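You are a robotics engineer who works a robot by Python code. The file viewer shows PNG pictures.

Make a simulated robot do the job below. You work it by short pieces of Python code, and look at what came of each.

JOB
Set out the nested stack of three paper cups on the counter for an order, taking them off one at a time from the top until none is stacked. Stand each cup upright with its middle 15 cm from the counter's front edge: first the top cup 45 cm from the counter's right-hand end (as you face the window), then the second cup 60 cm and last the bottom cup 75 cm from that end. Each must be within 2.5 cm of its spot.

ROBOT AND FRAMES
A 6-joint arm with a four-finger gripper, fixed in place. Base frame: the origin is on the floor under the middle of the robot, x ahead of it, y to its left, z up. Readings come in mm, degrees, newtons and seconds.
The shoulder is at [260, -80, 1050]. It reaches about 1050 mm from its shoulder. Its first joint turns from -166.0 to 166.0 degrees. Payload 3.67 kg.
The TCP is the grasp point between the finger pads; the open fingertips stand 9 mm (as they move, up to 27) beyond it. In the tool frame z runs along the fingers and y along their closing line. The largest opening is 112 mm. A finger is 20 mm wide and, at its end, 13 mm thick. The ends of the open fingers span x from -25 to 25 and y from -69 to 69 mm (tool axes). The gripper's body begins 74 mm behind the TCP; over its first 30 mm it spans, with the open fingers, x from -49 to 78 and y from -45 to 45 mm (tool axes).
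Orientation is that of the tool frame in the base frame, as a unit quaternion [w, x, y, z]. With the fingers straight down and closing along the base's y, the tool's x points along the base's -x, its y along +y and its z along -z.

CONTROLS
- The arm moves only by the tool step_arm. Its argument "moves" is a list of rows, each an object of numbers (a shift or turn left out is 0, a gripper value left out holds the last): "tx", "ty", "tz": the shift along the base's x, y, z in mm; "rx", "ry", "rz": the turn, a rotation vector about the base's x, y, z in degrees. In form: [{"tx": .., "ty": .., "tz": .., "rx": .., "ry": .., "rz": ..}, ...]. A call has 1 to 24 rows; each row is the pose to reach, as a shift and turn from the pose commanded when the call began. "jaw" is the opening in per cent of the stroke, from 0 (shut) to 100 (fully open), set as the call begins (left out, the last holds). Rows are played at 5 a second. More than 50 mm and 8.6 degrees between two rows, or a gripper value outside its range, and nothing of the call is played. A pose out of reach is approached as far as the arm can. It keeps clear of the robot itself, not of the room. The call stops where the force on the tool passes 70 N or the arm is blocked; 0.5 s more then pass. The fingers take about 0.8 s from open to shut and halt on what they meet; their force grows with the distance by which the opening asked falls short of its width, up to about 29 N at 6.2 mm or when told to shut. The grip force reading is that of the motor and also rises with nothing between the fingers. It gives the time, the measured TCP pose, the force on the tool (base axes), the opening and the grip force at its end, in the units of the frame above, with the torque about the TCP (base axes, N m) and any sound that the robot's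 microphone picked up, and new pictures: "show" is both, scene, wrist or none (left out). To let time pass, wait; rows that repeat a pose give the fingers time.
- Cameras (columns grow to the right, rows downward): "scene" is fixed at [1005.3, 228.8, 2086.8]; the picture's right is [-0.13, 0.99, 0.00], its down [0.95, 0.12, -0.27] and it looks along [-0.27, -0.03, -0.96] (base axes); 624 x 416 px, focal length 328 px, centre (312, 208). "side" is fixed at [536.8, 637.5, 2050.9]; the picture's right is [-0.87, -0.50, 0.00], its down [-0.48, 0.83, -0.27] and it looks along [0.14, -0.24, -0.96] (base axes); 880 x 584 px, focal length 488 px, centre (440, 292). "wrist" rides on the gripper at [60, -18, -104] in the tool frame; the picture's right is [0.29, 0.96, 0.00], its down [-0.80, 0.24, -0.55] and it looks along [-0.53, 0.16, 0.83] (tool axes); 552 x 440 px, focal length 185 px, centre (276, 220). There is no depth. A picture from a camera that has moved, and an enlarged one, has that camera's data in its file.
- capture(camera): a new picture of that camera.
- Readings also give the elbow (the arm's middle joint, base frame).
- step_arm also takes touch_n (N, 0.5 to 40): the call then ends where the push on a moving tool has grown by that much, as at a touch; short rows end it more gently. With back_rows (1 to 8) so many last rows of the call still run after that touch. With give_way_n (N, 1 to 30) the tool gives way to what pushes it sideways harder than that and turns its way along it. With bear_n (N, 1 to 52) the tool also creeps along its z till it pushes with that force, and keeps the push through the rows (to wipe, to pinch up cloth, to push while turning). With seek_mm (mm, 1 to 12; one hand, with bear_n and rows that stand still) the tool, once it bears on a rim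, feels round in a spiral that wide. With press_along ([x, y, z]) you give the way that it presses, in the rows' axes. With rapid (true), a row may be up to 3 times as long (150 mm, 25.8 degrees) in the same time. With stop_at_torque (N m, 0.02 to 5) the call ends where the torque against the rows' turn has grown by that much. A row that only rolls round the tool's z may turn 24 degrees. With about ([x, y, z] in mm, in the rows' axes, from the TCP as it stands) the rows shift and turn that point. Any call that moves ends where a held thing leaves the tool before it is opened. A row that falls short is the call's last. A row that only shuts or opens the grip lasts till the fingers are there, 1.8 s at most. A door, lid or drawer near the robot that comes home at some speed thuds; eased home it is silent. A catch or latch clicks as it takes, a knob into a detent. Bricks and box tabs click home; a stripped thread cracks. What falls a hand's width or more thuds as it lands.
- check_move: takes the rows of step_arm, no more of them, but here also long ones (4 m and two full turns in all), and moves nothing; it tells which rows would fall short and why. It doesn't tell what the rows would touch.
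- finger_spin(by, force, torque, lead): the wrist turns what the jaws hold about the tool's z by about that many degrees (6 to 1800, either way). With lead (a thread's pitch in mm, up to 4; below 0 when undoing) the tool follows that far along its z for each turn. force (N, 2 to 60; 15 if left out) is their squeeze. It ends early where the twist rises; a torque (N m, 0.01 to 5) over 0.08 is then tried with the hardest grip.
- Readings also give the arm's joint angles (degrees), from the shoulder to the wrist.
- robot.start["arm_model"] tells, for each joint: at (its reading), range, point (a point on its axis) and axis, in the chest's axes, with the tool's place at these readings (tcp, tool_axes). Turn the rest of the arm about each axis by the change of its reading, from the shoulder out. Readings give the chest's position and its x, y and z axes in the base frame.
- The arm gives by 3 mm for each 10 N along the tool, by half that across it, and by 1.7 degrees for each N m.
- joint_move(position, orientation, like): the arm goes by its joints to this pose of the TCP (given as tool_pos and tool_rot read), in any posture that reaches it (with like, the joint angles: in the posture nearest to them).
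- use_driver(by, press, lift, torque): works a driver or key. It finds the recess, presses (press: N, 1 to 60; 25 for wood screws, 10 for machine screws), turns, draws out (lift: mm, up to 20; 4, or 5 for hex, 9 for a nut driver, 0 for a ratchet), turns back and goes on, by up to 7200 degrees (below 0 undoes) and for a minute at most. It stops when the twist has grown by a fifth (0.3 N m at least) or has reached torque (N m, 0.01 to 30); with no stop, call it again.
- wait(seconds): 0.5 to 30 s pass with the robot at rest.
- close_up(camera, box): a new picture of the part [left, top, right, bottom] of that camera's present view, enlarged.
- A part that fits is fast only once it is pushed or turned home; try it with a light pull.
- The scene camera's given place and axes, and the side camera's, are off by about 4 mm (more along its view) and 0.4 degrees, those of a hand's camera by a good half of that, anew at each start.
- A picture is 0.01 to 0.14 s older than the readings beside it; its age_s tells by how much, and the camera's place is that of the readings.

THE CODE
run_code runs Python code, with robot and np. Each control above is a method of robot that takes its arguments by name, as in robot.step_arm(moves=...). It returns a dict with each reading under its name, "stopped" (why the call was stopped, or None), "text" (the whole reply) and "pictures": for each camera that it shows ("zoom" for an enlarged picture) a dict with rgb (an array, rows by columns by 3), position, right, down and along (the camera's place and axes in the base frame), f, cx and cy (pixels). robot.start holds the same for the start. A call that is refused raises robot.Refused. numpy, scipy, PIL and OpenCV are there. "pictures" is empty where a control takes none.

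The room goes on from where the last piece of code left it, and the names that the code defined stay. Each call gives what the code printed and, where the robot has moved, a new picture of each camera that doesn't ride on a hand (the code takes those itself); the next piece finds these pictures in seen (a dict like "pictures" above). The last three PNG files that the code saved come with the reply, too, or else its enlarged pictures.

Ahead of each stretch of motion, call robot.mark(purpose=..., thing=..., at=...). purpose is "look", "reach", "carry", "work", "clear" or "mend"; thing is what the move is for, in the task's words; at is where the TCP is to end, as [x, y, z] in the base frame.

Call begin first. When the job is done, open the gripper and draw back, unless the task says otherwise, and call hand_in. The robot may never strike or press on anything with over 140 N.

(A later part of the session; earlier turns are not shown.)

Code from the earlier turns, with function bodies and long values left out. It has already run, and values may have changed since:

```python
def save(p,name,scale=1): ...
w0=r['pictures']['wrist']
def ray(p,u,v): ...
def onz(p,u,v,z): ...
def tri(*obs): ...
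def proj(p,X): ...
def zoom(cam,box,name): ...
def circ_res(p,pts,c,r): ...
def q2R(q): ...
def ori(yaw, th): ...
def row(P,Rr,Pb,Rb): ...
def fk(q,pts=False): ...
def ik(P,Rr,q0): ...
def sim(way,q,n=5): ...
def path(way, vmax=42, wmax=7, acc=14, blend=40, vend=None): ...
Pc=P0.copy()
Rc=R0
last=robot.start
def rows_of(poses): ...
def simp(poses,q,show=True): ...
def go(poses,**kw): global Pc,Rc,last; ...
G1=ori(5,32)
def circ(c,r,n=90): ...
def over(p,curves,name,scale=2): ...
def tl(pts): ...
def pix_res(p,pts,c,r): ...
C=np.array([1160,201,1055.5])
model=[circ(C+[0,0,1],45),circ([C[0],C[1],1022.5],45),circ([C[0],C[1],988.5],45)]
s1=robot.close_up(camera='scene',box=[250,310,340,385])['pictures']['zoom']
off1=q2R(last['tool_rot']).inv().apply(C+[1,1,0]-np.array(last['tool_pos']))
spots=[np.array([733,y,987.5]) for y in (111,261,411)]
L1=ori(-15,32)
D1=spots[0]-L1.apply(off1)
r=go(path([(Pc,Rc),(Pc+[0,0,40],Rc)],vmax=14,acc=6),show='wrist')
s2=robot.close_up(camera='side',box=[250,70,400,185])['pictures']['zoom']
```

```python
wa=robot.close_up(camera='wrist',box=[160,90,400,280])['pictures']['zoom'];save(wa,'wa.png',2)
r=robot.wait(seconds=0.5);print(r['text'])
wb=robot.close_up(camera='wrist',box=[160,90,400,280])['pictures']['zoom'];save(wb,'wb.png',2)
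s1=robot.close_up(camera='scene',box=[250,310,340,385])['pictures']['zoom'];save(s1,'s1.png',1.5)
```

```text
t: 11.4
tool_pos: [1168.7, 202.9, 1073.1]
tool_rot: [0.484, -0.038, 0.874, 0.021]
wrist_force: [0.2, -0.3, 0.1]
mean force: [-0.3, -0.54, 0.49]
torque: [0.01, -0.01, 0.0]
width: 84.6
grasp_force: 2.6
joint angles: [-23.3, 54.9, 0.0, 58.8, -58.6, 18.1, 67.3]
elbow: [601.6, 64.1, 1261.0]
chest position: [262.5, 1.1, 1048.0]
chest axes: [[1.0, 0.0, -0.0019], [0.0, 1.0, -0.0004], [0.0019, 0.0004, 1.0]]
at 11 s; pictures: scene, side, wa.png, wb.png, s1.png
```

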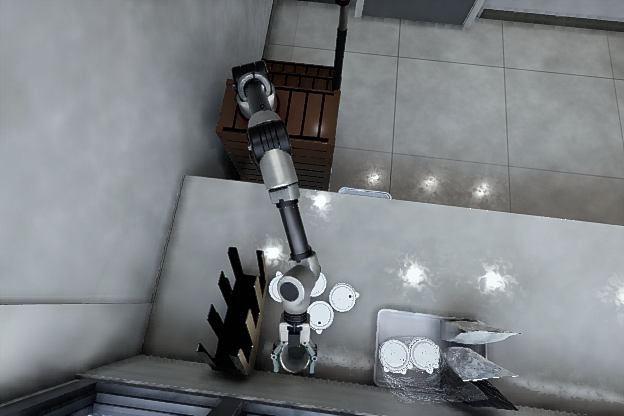

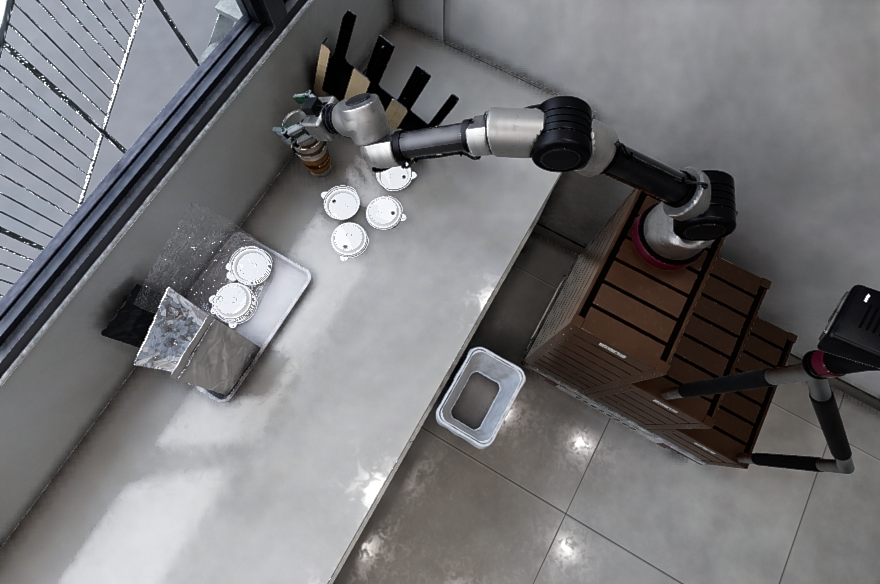

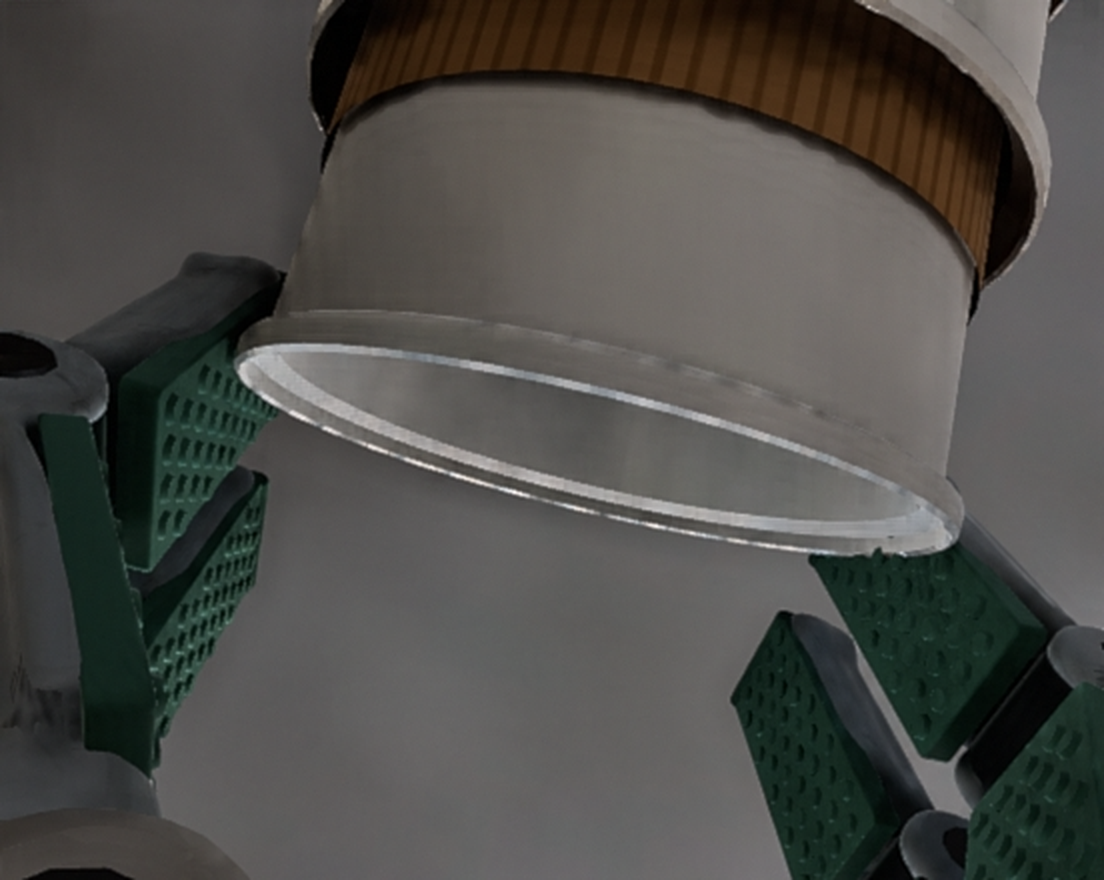

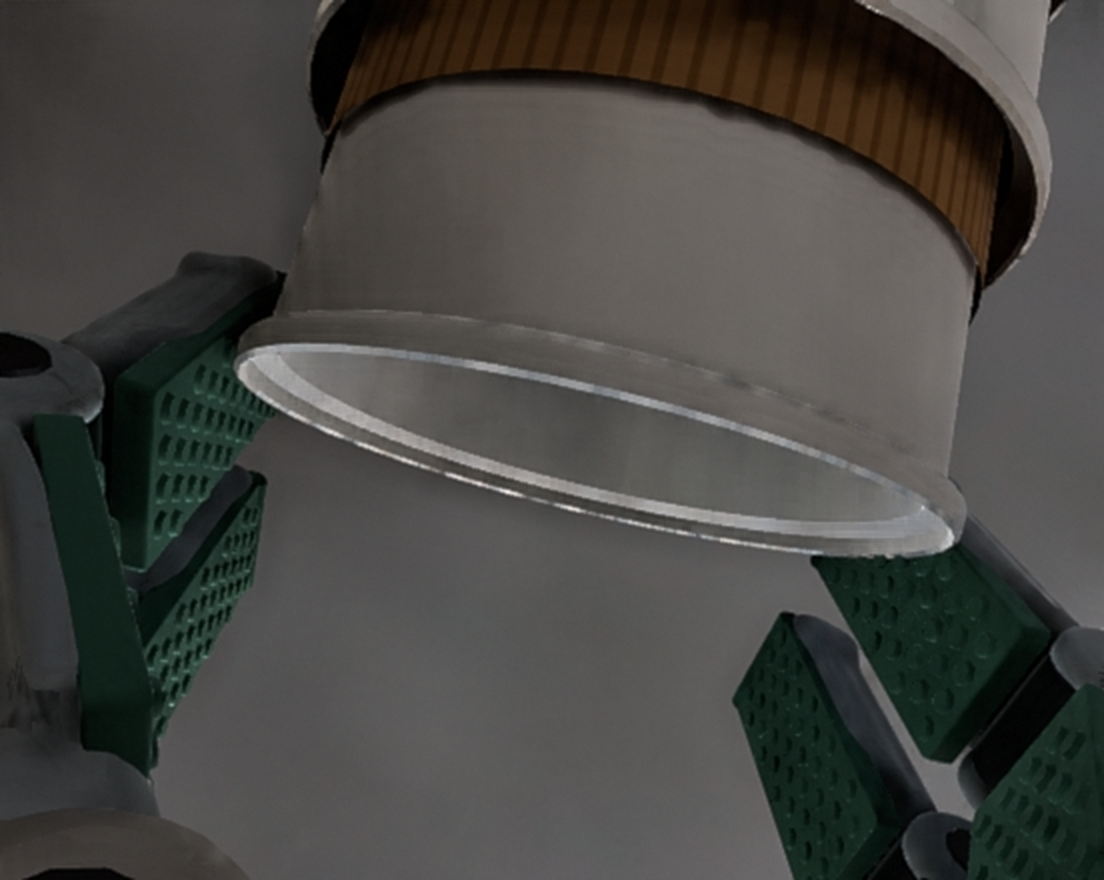

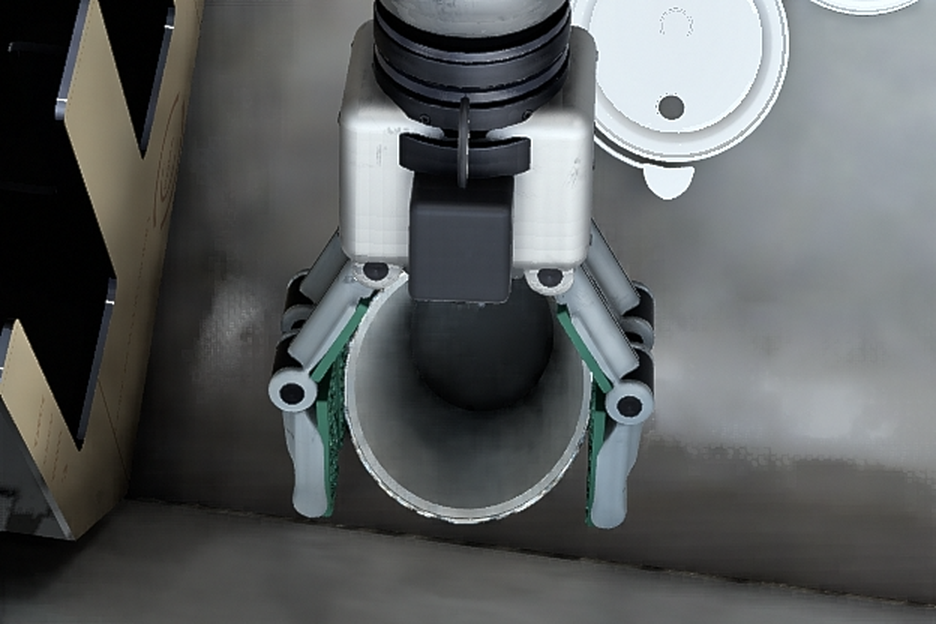

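```python
tgt=np.array([1169.5,202.6,1063.5])
robot.mark(purpose='mend',thing='top cup',at=[float(x) for x in tgt])
r=go([(Pc,Rc),(Pc*.7+tgt*.3,G1),(tgt,G1)],jaw=90/1.12,show='wrist');save(r['pictures']['wrist'],'w0.png',2)
r=go([(Pc,Rc)],jaw=81/1.12,show='wrist');save(r['pictures']['wrist'],'w.png',2)
wb=robot.close_up(camera='wrist',box=[160,90,400,280])['pictures']['zoom'];save(wb,'wb.png',2)
```

```text
t: 12.9
tool_pos: [1169.7, 203.4, 1063.4]
tool_rot: [0.484, -0.038, 0.874, 0.021]
wrist_force: [0.4, 0.8, 0.0]
torque: [-0.01, 0.01, 0.01]
width: 89.7
grasp_force: 0.1
joint angles: [-23.1, 55.4, 0.0, 59.2, -61.1, 17.5, 69.7]
elbow: [603.0, 64.0, 1260.2]
joints allow a turn about the tool's z of: [100.0, -240.0]
chest position: [262.5, 1.2, 1048.0]
chest axes: [[1.0, 0.0, -0.0019], [0.0, 1.0, -0.0004], [0.0019, 0.0004, 1.0]]
t: 13.8
tool_pos: [1169.5, 203.0, 1063.9]
tool_rot: [0.486, -0.037, 0.873, 0.021]
wrist_force: [0.9, -1.0, 1.6]
mean force: [-0.1, -0.33, 0.55]
torque: [0.04, -0.02, 0.02]
width: 84.1
grasp_force: 10.5
joint angles: [-22.8, 55.1, 0.0, 60.3, -64.1, 16.8, 72.7]
elbow: [600.1, 64.4, 1261.1]
joints allow a turn about the tool's z of: [100.0, -240.0]
chest position: [262.4, 1.1, 1048.1]
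chest axes: [[1.0, 0.0, -0.0018], [0.0, 1.0, -0.0004], [0.0018, 0.0004, 1.0]]
at 14 s; pictures: scene, side, w0.png, w.png, wb.png
```

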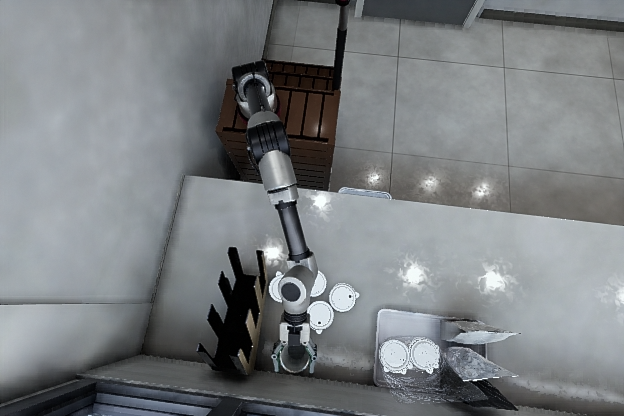

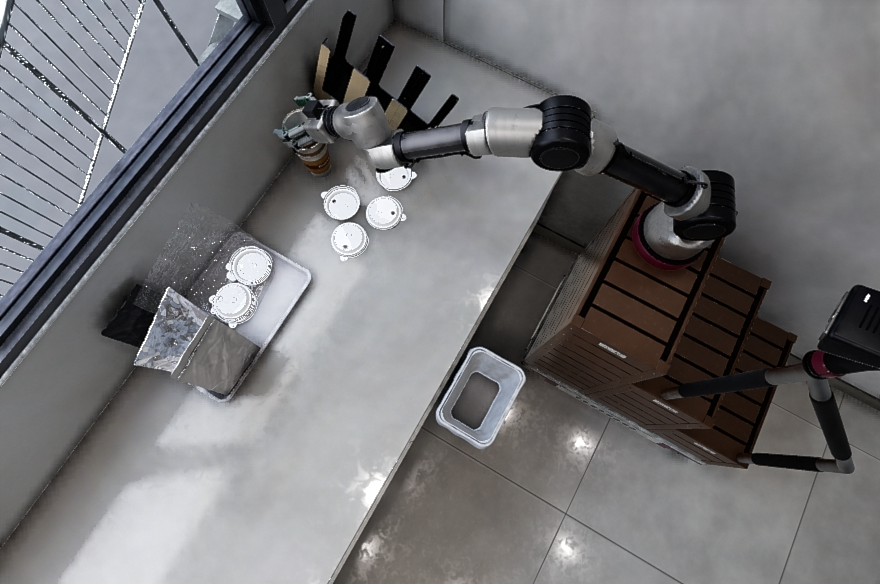

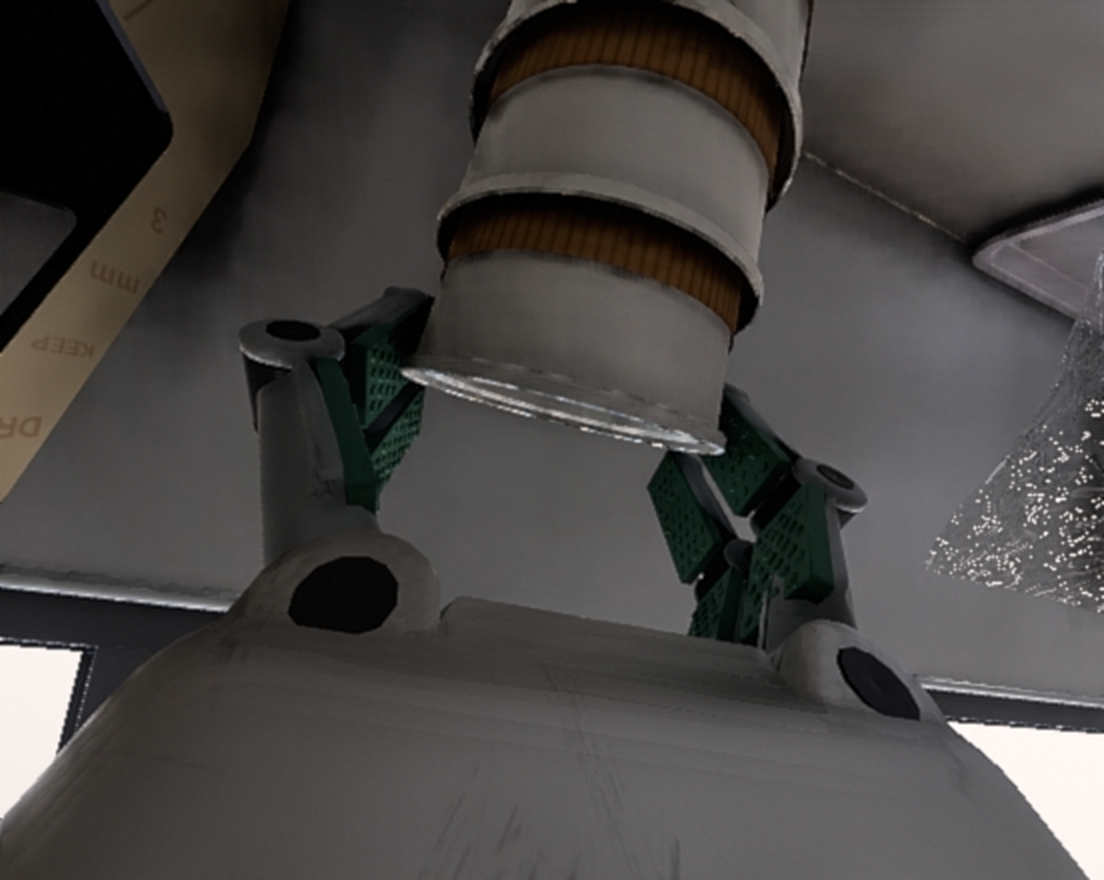

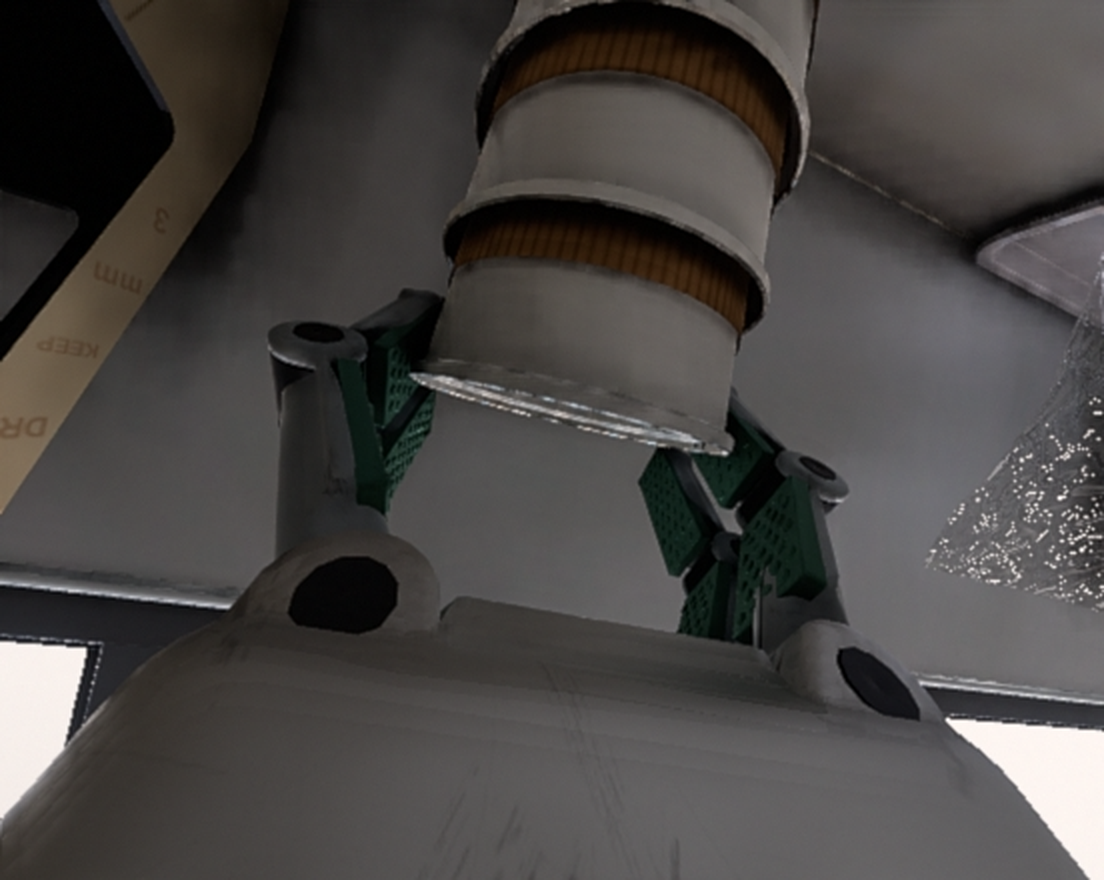

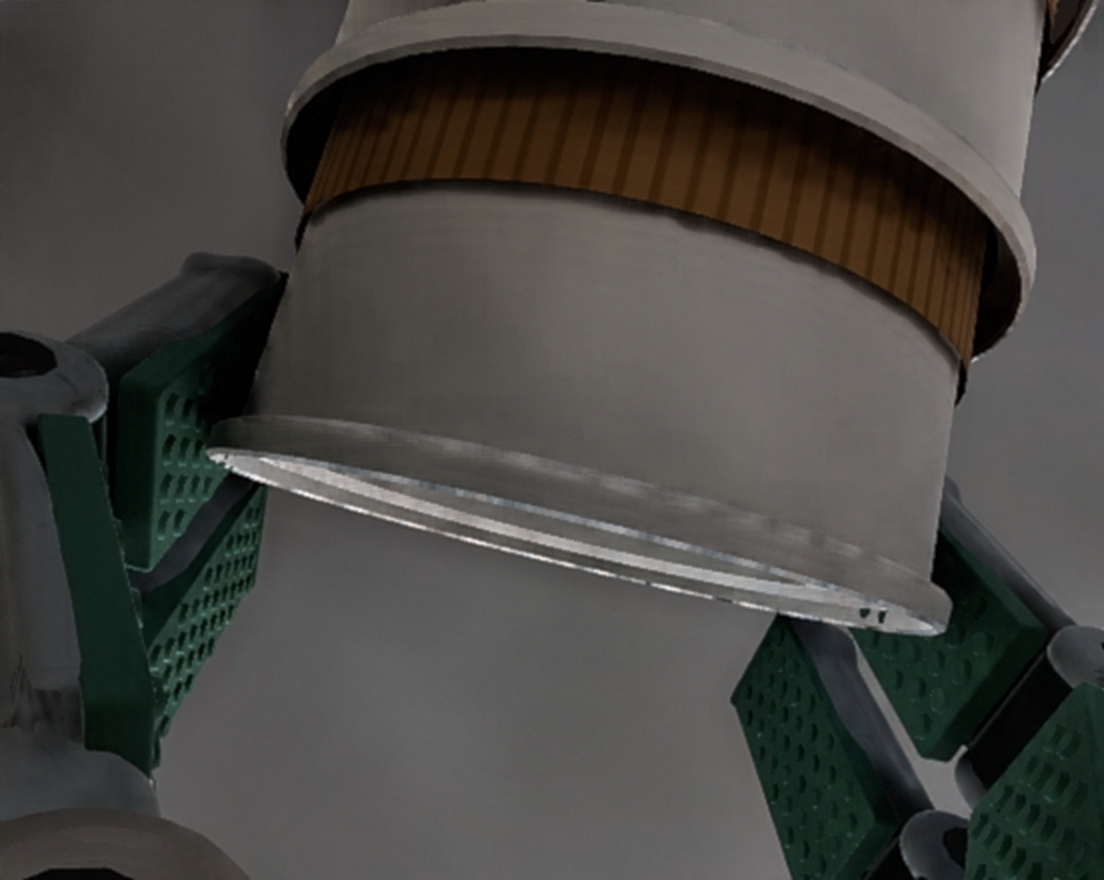

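```python
Gz1=last['tool_pos'][2]
off1=q2R(last['tool_rot']).inv().apply(C+[1,1.5,0]-np.array(last['tool_pos']));print(off1)
D1=spots[0]-L1.apply(off1);print(D1)
robot.mark(purpose='carry',thing='top cup',at=[float(x) for x in D1])
Pg=Pc.copy()
r=go(path([(Pc,Rc),(Pc+[0,0,40],Rc)],vmax=14,acc=6),show='wrist');save(r['pictures']['wrist'],'w.png',2)
s2=robot.close_up(camera='side',box=[250,70,400,185])['pictures']['zoom'];save(s2,'s2.png')
```

```text
[11.6  0.2 -2.8]
[741.2 108.6 995.9]
t: 15.3
tool_pos: [1168.6, 202.1, 1103.5]
tool_rot: [0.486, -0.038, 0.873, 0.022]
wrist_force: [-0.7, 0.7, -0.1]
torque: [0.0, 0.0, -0.01]
width: 81.0
grasp_force: 2.3
joint angles: [-23.9, 54.1, 0.0, 55.0, -49.8, 21.1, 58.1]
elbow: [594.9, 67.9, 1263.5]
joints allow a turn about the tool's z of: [110.0, -230.0]
chest position: [262.5, 1.2, 1048.0]
chest axes: [[1.0, 0.0, -0.0019], [0.0, 1.0, -0.0005], [0.0019, 0.0005, 1.0]]
at 16 s; pictures: scene, side, w.png, s2.png
```

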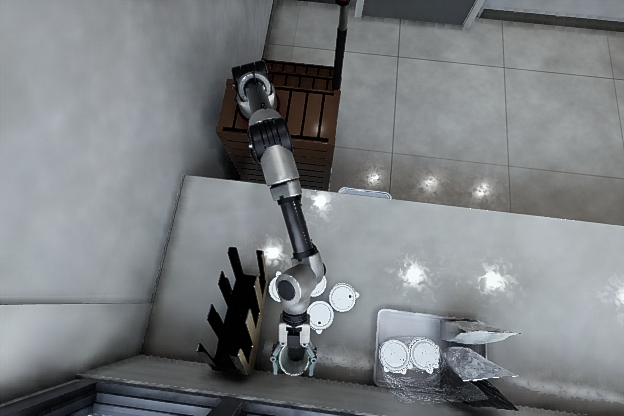

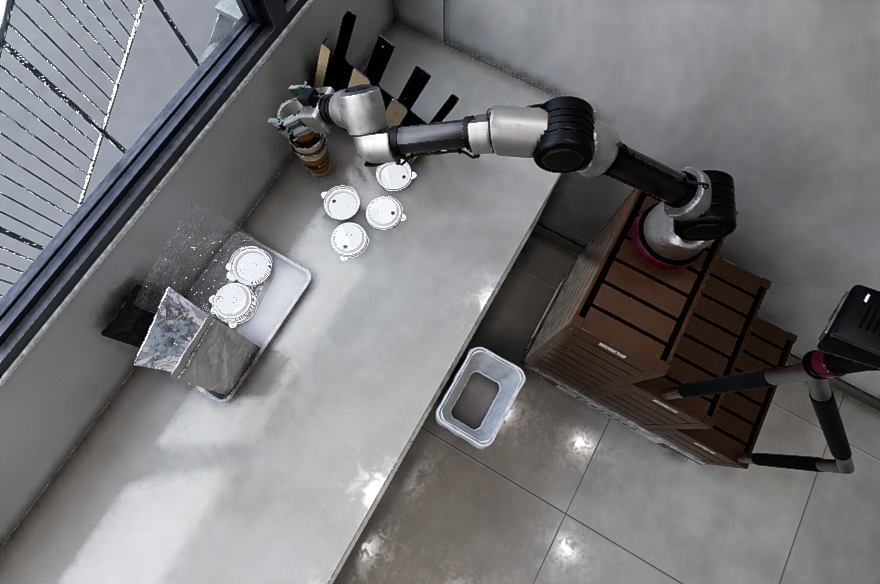

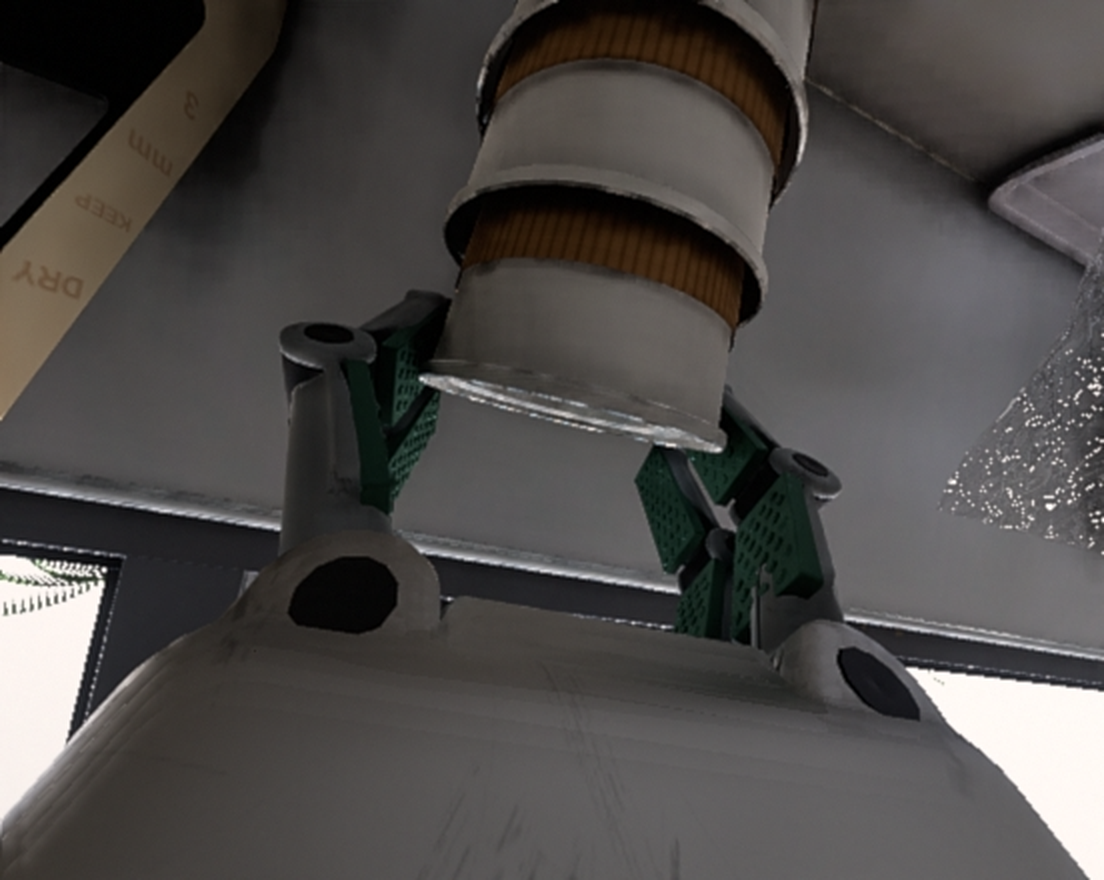

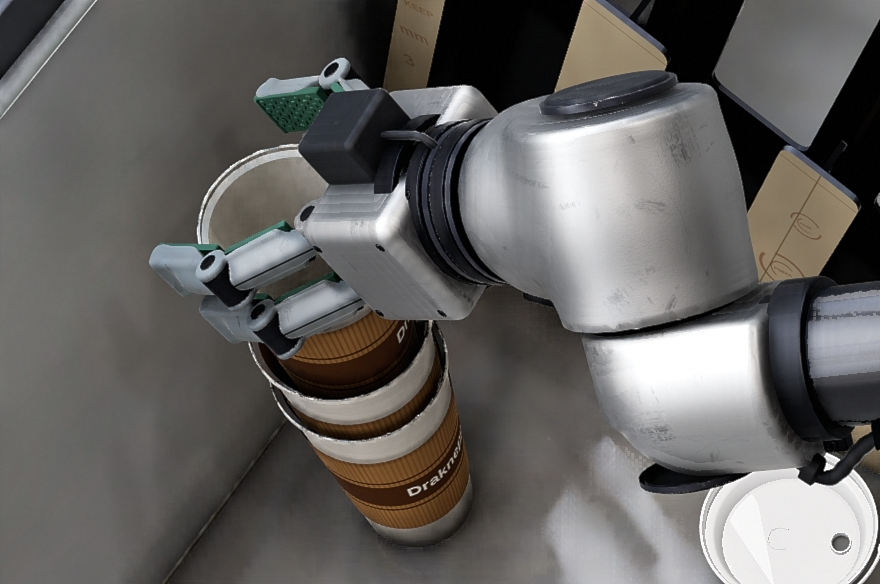

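```python
w=robot.capture(camera='wrist');print(w['text']);w=w['pictures']['wrist'];over(w,model[1:],'w.png',2)
s2=robot.close_up(camera='side',box=[255,95,375,185])['pictures']['zoom'];over(s2,[circ([1163.7,197.2,1019.8],44.1),circ([1163.7,197.2,985.8],44.1),circ([1163.7,197.2,859.8],30)],'s2.png',1.3)
s1=robot.close_up(camera='scene',box=[250,310,340,385])['pictures']['zoom'];save(s1,'s1.png',1.5)
```

```text
taken
at 16 s; pictures: w.png, s2.png, s1.png
```

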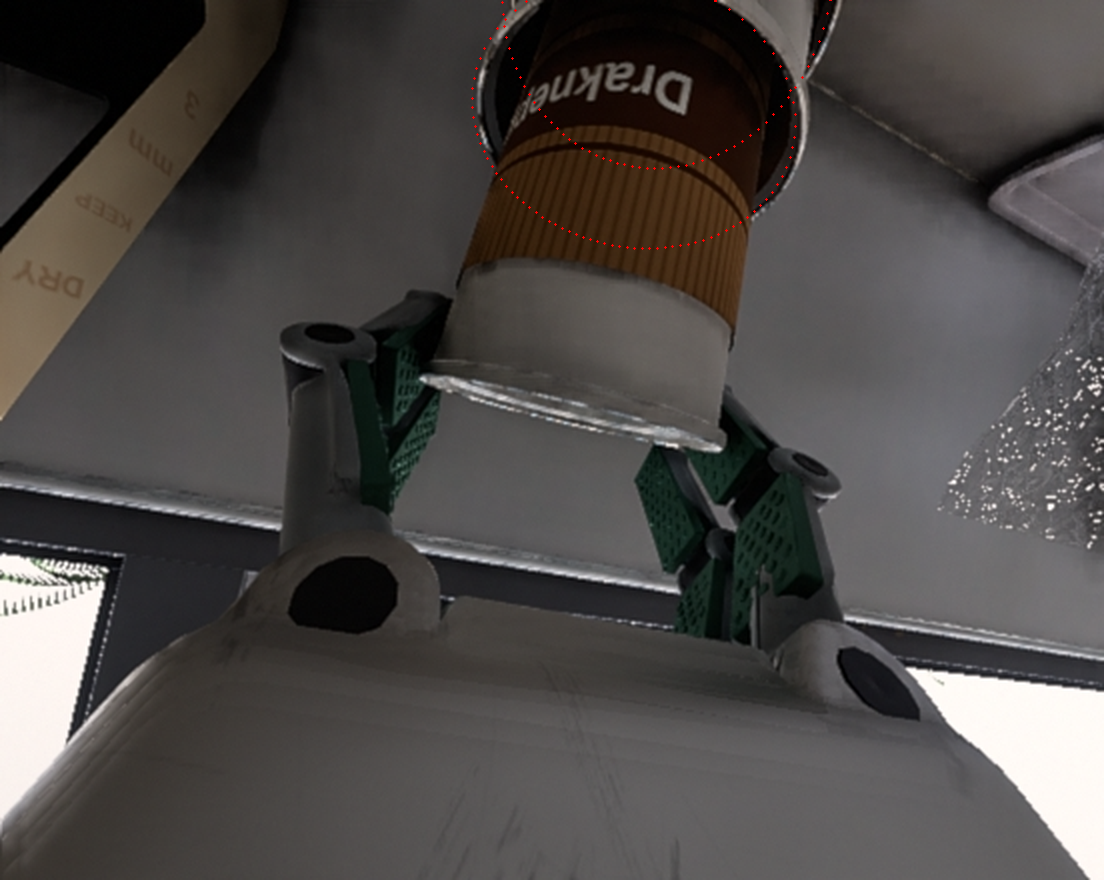

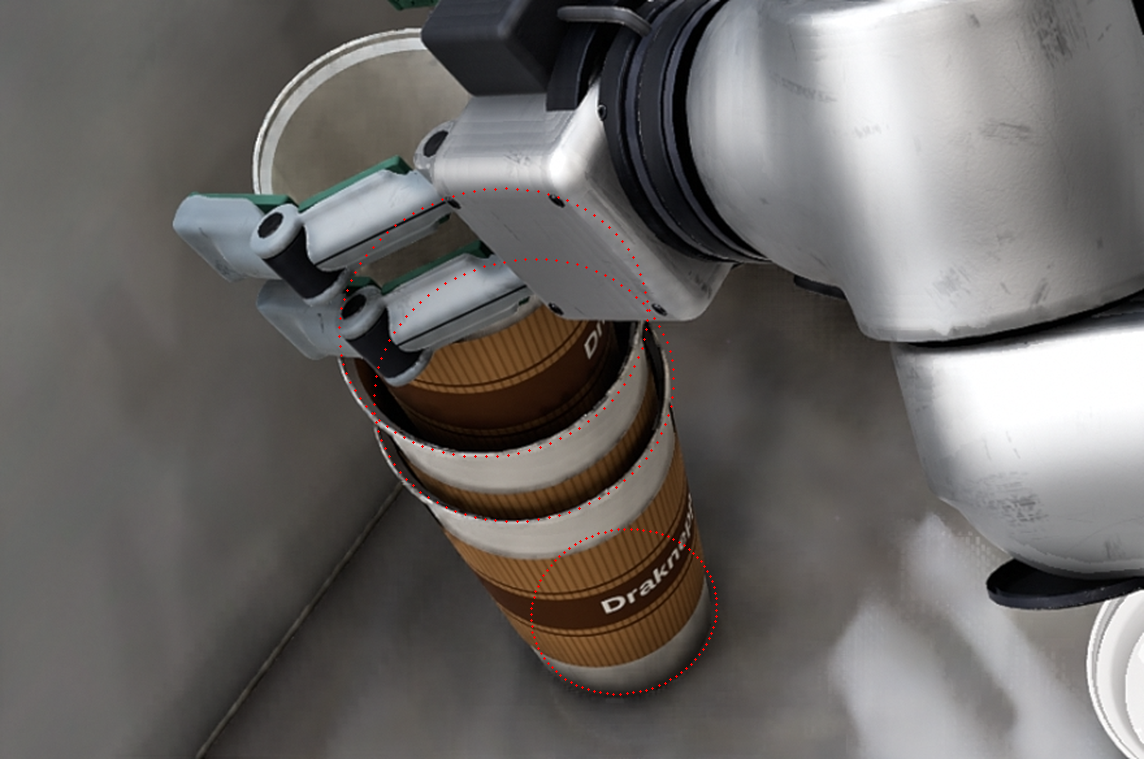

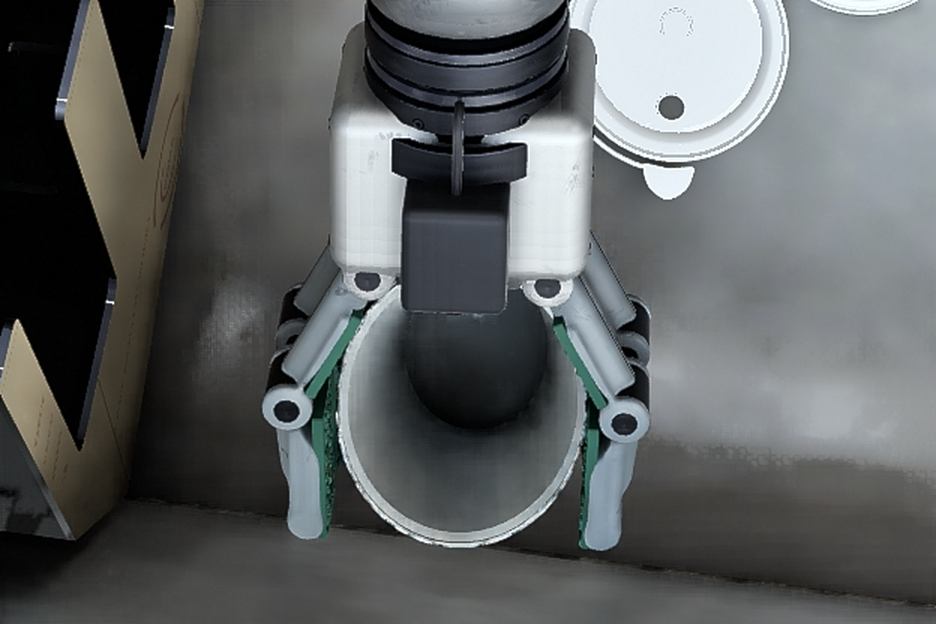

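```python
print('wrist view of corner/edge',onz(w0,284/2,247/2,857),onz(w0,1103/2,492/2,857),onz(w0,700/2,372/2,857))
spots=[np.array([734,y,987.5]) for y in (109,259,409)]
D1=spots[0]-L1.apply(off1)
p3=path([(Pc,Rc),(Pg+[0,0,128],G1),([950,190,1180],ori(-10,32)),(D1+[0,0,85],L1),(D1+[0,0,10],L1)],blend=[(14,40),100,(80,45)],vmax=34,acc=10)
print(len(p3));q=simp(p3,np.array(last['joint angles']))
ck=robot.check_move(moves=rows_of(p3))['text'];print(ck)
if 'every row' in ck and len(p3)<=24:
    robot.mark(purpose='carry',thing='top cup',at=[float(x) for x in D1])
    r=go(p3,show='wrist');save(r['pictures']['wrist'],'w.png',2)
    s2=zoom('side',[410,150,560,260],'s2.png')
```

```text
wrist view of corner/edge [ 586.4 -328.2  857. ] [581.8 932.5 857. ] [585.2 188.5 857. ]
22
[1169.5  202.6 1108.3] [-24.2  55.1   0.   52.3 -46.2  22.7  54.4] dq 3.7 e 0.0
[1169.5  202.6 1122.5] [-24.4  55.    0.   49.8 -42.5  24.7  50.4] dq 4.0 e 0.0
[1169.5  202.6 1146.3] [-24.7  55.2   0.   45.1 -37.2  28.3  44.5] dq 5.9 e 0.0
[1169.4  202.6 1178.7] [-25.   56.4   0.   37.1 -31.2  34.2  37.5] dq 8.1 e 0.0
[1141.5  201.  1189.6] [-25.8  48.9   0.   51.4 -40.6  30.2  49.1] dq 14.3 e 0.0
[1109.2  199.1 1188.3] [-26.5  42.6   0.   64.7 -52.8  27.4  63.8] dq 14.7 e 0.0
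[1076.9  197.3 1186.7] [-27.3  37.7   0.   74.7 -63.   27.1  76.4] dq 12.6 e 0.0
[1044.7  195.4 1184.9] [-28.3  33.5   0.   82.6 -70.5  28.3  86.3] dq 10.0 e 0.0
[1012.6  192.5 1182. ] [-29.5  29.8   0.   89.6 -76.   30.1  94.3] dq 8.0 e 0.0
[ 981.   188.1 1177.1] [-30.6  26.3   0.   96.  -80.2  32.  101. ] dq 6.7 e 0.0
[ 950.   182.1 1170.2] [-31.7  23.1   0.  102.2 -83.8  33.8 107. ] dq 6.2 e 0.0
[ 919.8  174.5 1161.4] [-32.6  20.2   0.  108.2 -86.9  35.3 112.5] dq 5.9 e 0.0
[ 890.6  165.4 1150.7] [-33.4  17.4   0.  113.9 -90.   36.6 117.7] dq 5.8 e 0.0
[ 862.7  154.9 1138.3] [-34.   14.9   0.  119.6 -93.2  37.7 122.9] dq 5.7 e 0.0
[ 835.2  143.9 1125.2] [-34.5  12.6   0.  125.1 -96.3  38.8 127.8] dq 5.4 e 0.0
[ 807.8  132.9 1112.1] [-35.1  10.4   0.  130.3 -98.8  40.  132.4] dq 5.2 e 0.0
[ 781.3  122.3 1096.9] [ -35.8    8.8    0.   135.3 -101.4   41.4  137.2] dq 5.0 e 0.0
[ 758.2  113.  1076.5] [ -36.3    8.2    0.   139.8 -104.7   42.9  142.8] dq 5.6 e 0.0
[ 743.6  107.1 1048.6] [ -36.2    9.7    0.   143.3 -109.5   44.5  149.7] dq 6.9 e 0.0
[ 742.2  106.6 1024.9] [ -35.5   12.5    0.   144.3 -113.7   45.6  154.9] dq 5.2 e 0.0
[ 742.2  106.6 1010.6] [ -35.1   14.4    0.   144.7 -116.1   46.4  157.8] dq 2.9 e 0.0
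[ 742.2  106.6 1005.9] [ -35.    15.     0.   144.8 -116.9   46.7  158.8] dq 1.0 e 0.0
every row is in reach
t: 20.2
tool_pos: [742.3, 105.3, 1004.4]
tool_rot: [0.482, 0.111, 0.867, -0.062]
wrist_force: [0.6, 0.3, 0.2]
torque: [0.0, -0.01, -0.01]
width: 80.3
grasp_force: 1.0
joint angles: [-34.6, 14.8, 0.0, 145.3, -118.0, 46.9, 159.3]
elbow: [381.2, 2.1, 1450.4]
joints allow a turn about the tool's z of: [10.0, -330.0]
chest position: [262.0, 0.9, 1048.2]
chest axes: [[1.0, -0.0001, -0.0014], [0.0001, 1.0, -0.0002], [0.0014, 0.0002, 1.0]]
at 20 s; pictures: scene, side, w.png, s2.png
```

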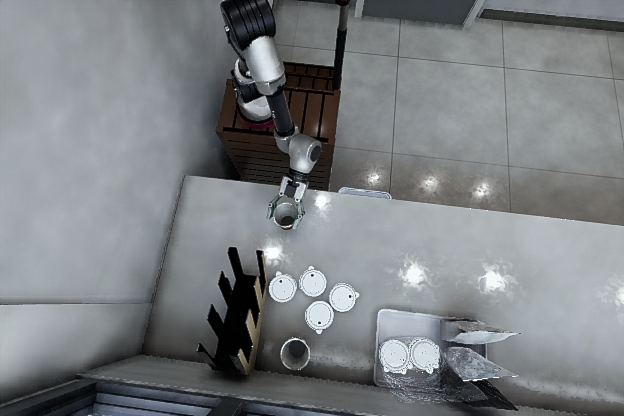

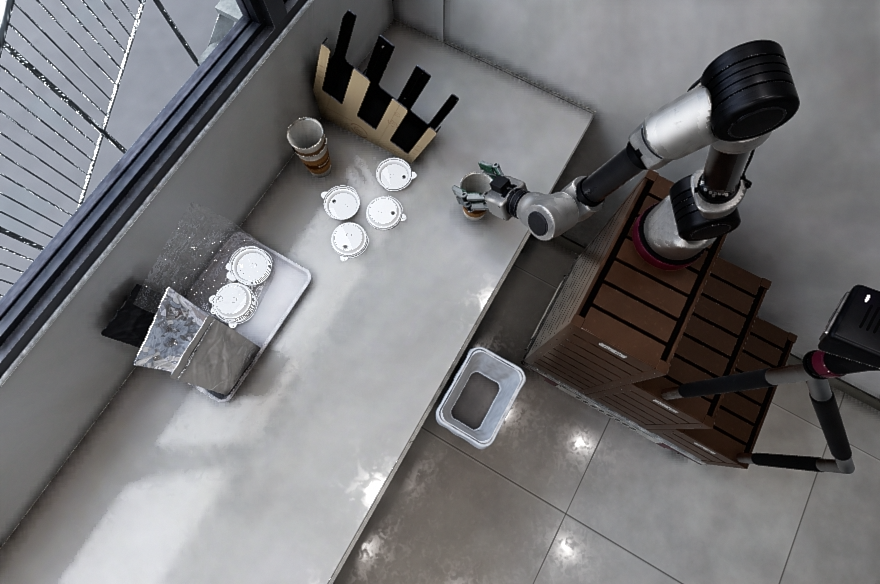

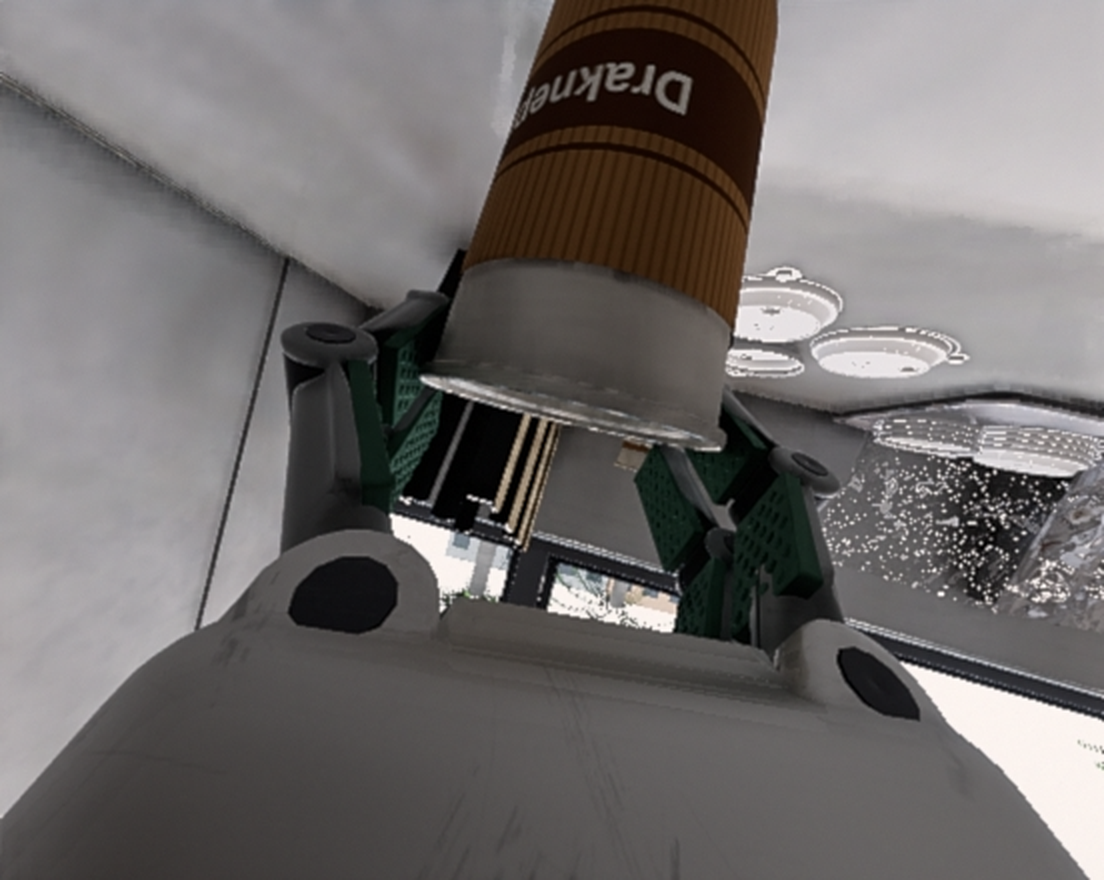

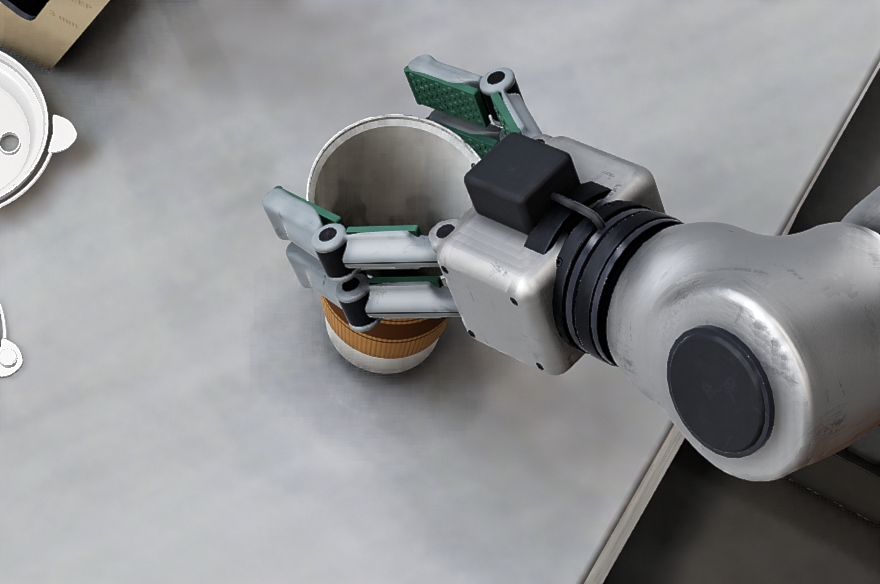

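```python
spots=[np.array([734,y,987.5]) for y in (114,264,414)]
D1=spots[0]-L1.apply(off1)
robot.mark(purpose='carry',thing='top cup',at=[float(x) for x in D1])
r=go([(Pc+[0,3,-2.5],Rc),(Pc+[0,5.5,-5.5],Rc),(Pc+[0,5.5,-8.5],Rc),(Pc+[0,5.5,-10.5],Rc)],touch_n=1.5,show='wrist');save(r['pictures']['wrist'],'w.png',2)
s2=zoom('side',[410,150,560,260],'s2.png')
```

```text
t: 21.3
tool_pos: [742.4, 110.5, 994.2]
tool_rot: [0.482, 0.111, 0.867, -0.062]
wrist_force: [0.3, 0.8, -0.6]
torque: [0.01, 0.0, -0.02]
width: 80.3
grasp_force: 1.8
joint angles: [-35.3, 16.5, 0.0, 145.0, -118.4, 47.8, 160.9]
elbow: [393.3, 11.6, 1446.6]
joints allow a turn about the tool's z of: [10.0, -330.0]
chest position: [262.0, 0.9, 1048.2]
chest axes: [[1.0, 0.0, -0.0014], [0.0, 1.0, -0.0002], [0.0014, 0.0002, 1.0]]
at 21 s; pictures: scene, side, w.png, s2.png
```

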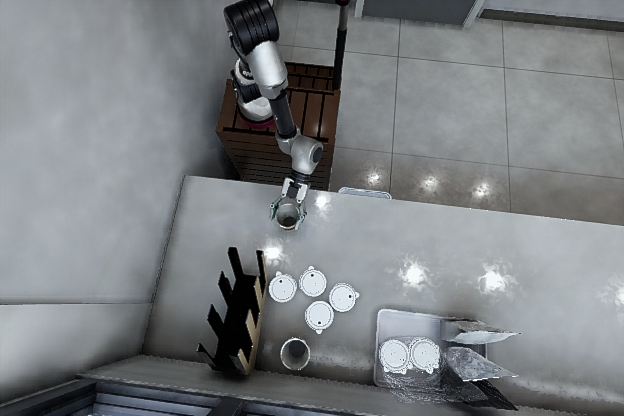

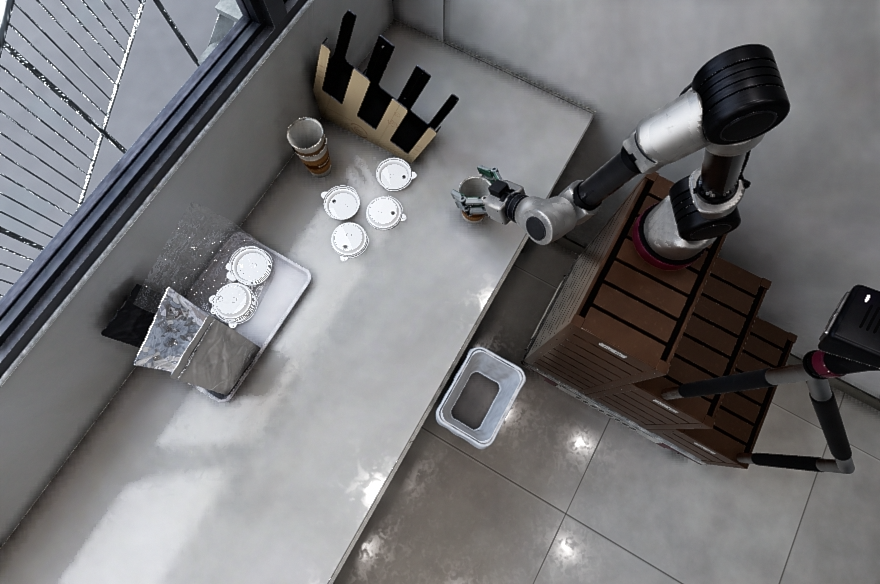

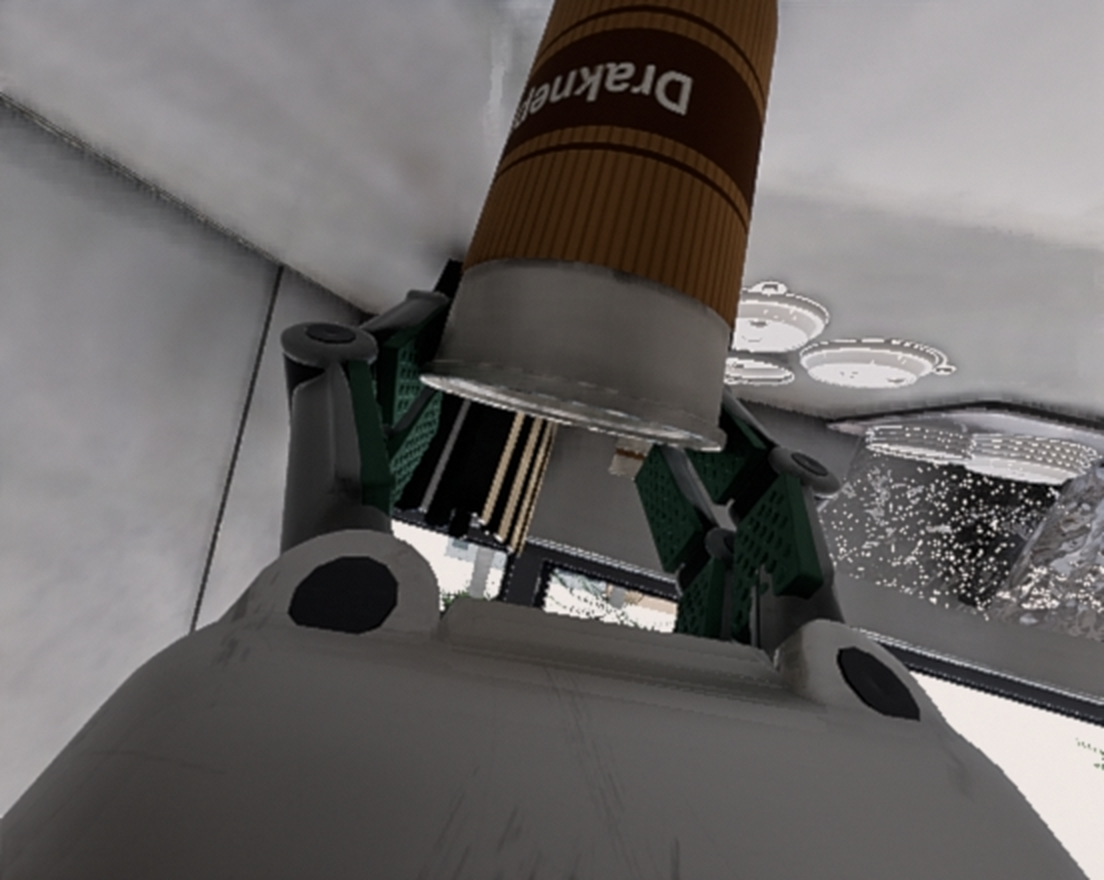

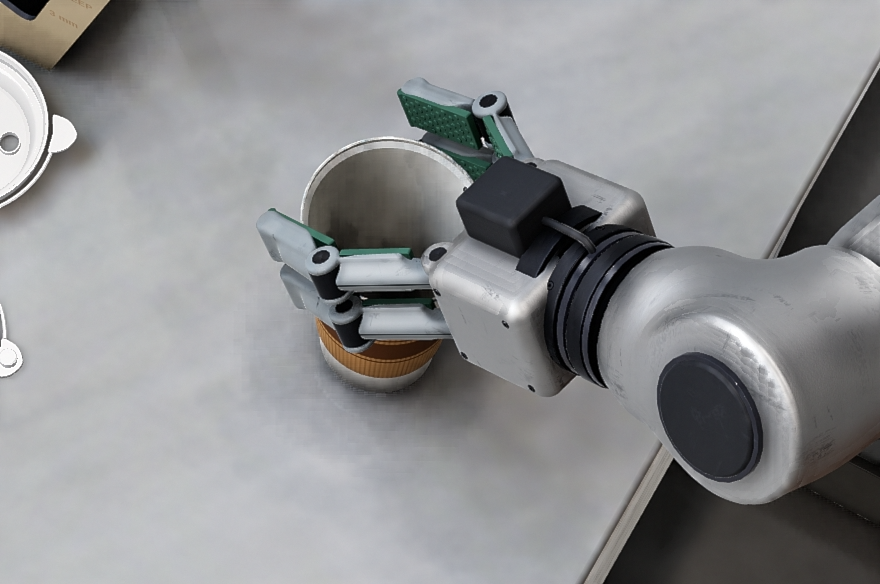

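```python
r=go([(Pc+[0,0,-2],Rc)],touch_n=1.2)
robot.mark(purpose='clear',thing='top cup',at=[float(x) for x in Pc])
r=go([(Pc,Rc)],jaw=100,show='wrist');save(r['pictures']['wrist'],'w.png',2)
s2=robot.close_up(camera='side',box=[255,95,375,185])['pictures']['zoom'];over(s2,[circ([1163.7,197.2,1019.8],44.1),circ([1163.7,197.2,985.8],44.1)],'s2.png',1.3)
s1=robot.close_up(camera='scene',box=[255,320,335,390])['pictures']['zoom'];over(s1,[circ([1163.7,197.2,1019.8],44.1)],'s1.png',2)
```

```text
t: 22.9
tool_pos: [741.8, 111.9, 990.9]
tool_rot: [0.482, 0.111, 0.867, -0.062]
wrist_force: [0.0, -0.2, -0.1]
torque: [0.01, 0.01, 0.01]
width: 80.3
grasp_force: 1.2
joint angles: [-35.3, 16.8, 0.0, 145.1, -118.7, 47.9, 161.3]
elbow: [390.3, 15.1, 1443.2]
joints allow a turn about the tool's z of: [10.0, -330.0]
chest position: [262.0, 0.9, 1048.2]
chest axes: [[1.0, 0.0, -0.0014], [0.0, 1.0, -0.0002], [0.0014, 0.0002, 1.0]]
stopped in row 1: the force on the tool changed by as much as was asked; the commanded pose now lies on the row's line, as far along as the tool got
t: 23.7
tool_pos: [742.3, 112.1, 992.7]
tool_rot: [0.482, 0.111, 0.867, -0.061]
wrist_force: [0.2, 0.0, -0.2]
mean force: [0.19, 0.25, 0.17]
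torque: [-0.02, 0.03, -0.01]
width: 111.9
grasp_force: 0.0
joint angles: [-35.1, 16.7, 0.0, 145.1, -118.8, 47.8, 161.2]
elbow: [389.7, 14.9, 1444.7]
joints allow a turn about the tool's z of: [10.0, -330.0]
chest position: [262.0, 0.9, 1048.2]
chest axes: [[1.0, 0.0, -0.0014], [0.0, 1.0, -0.0002], [0.0014, 0.0002, 1.0]]
at 24 s; pictures: scene, side, w.png, s2.png, s1.png
```

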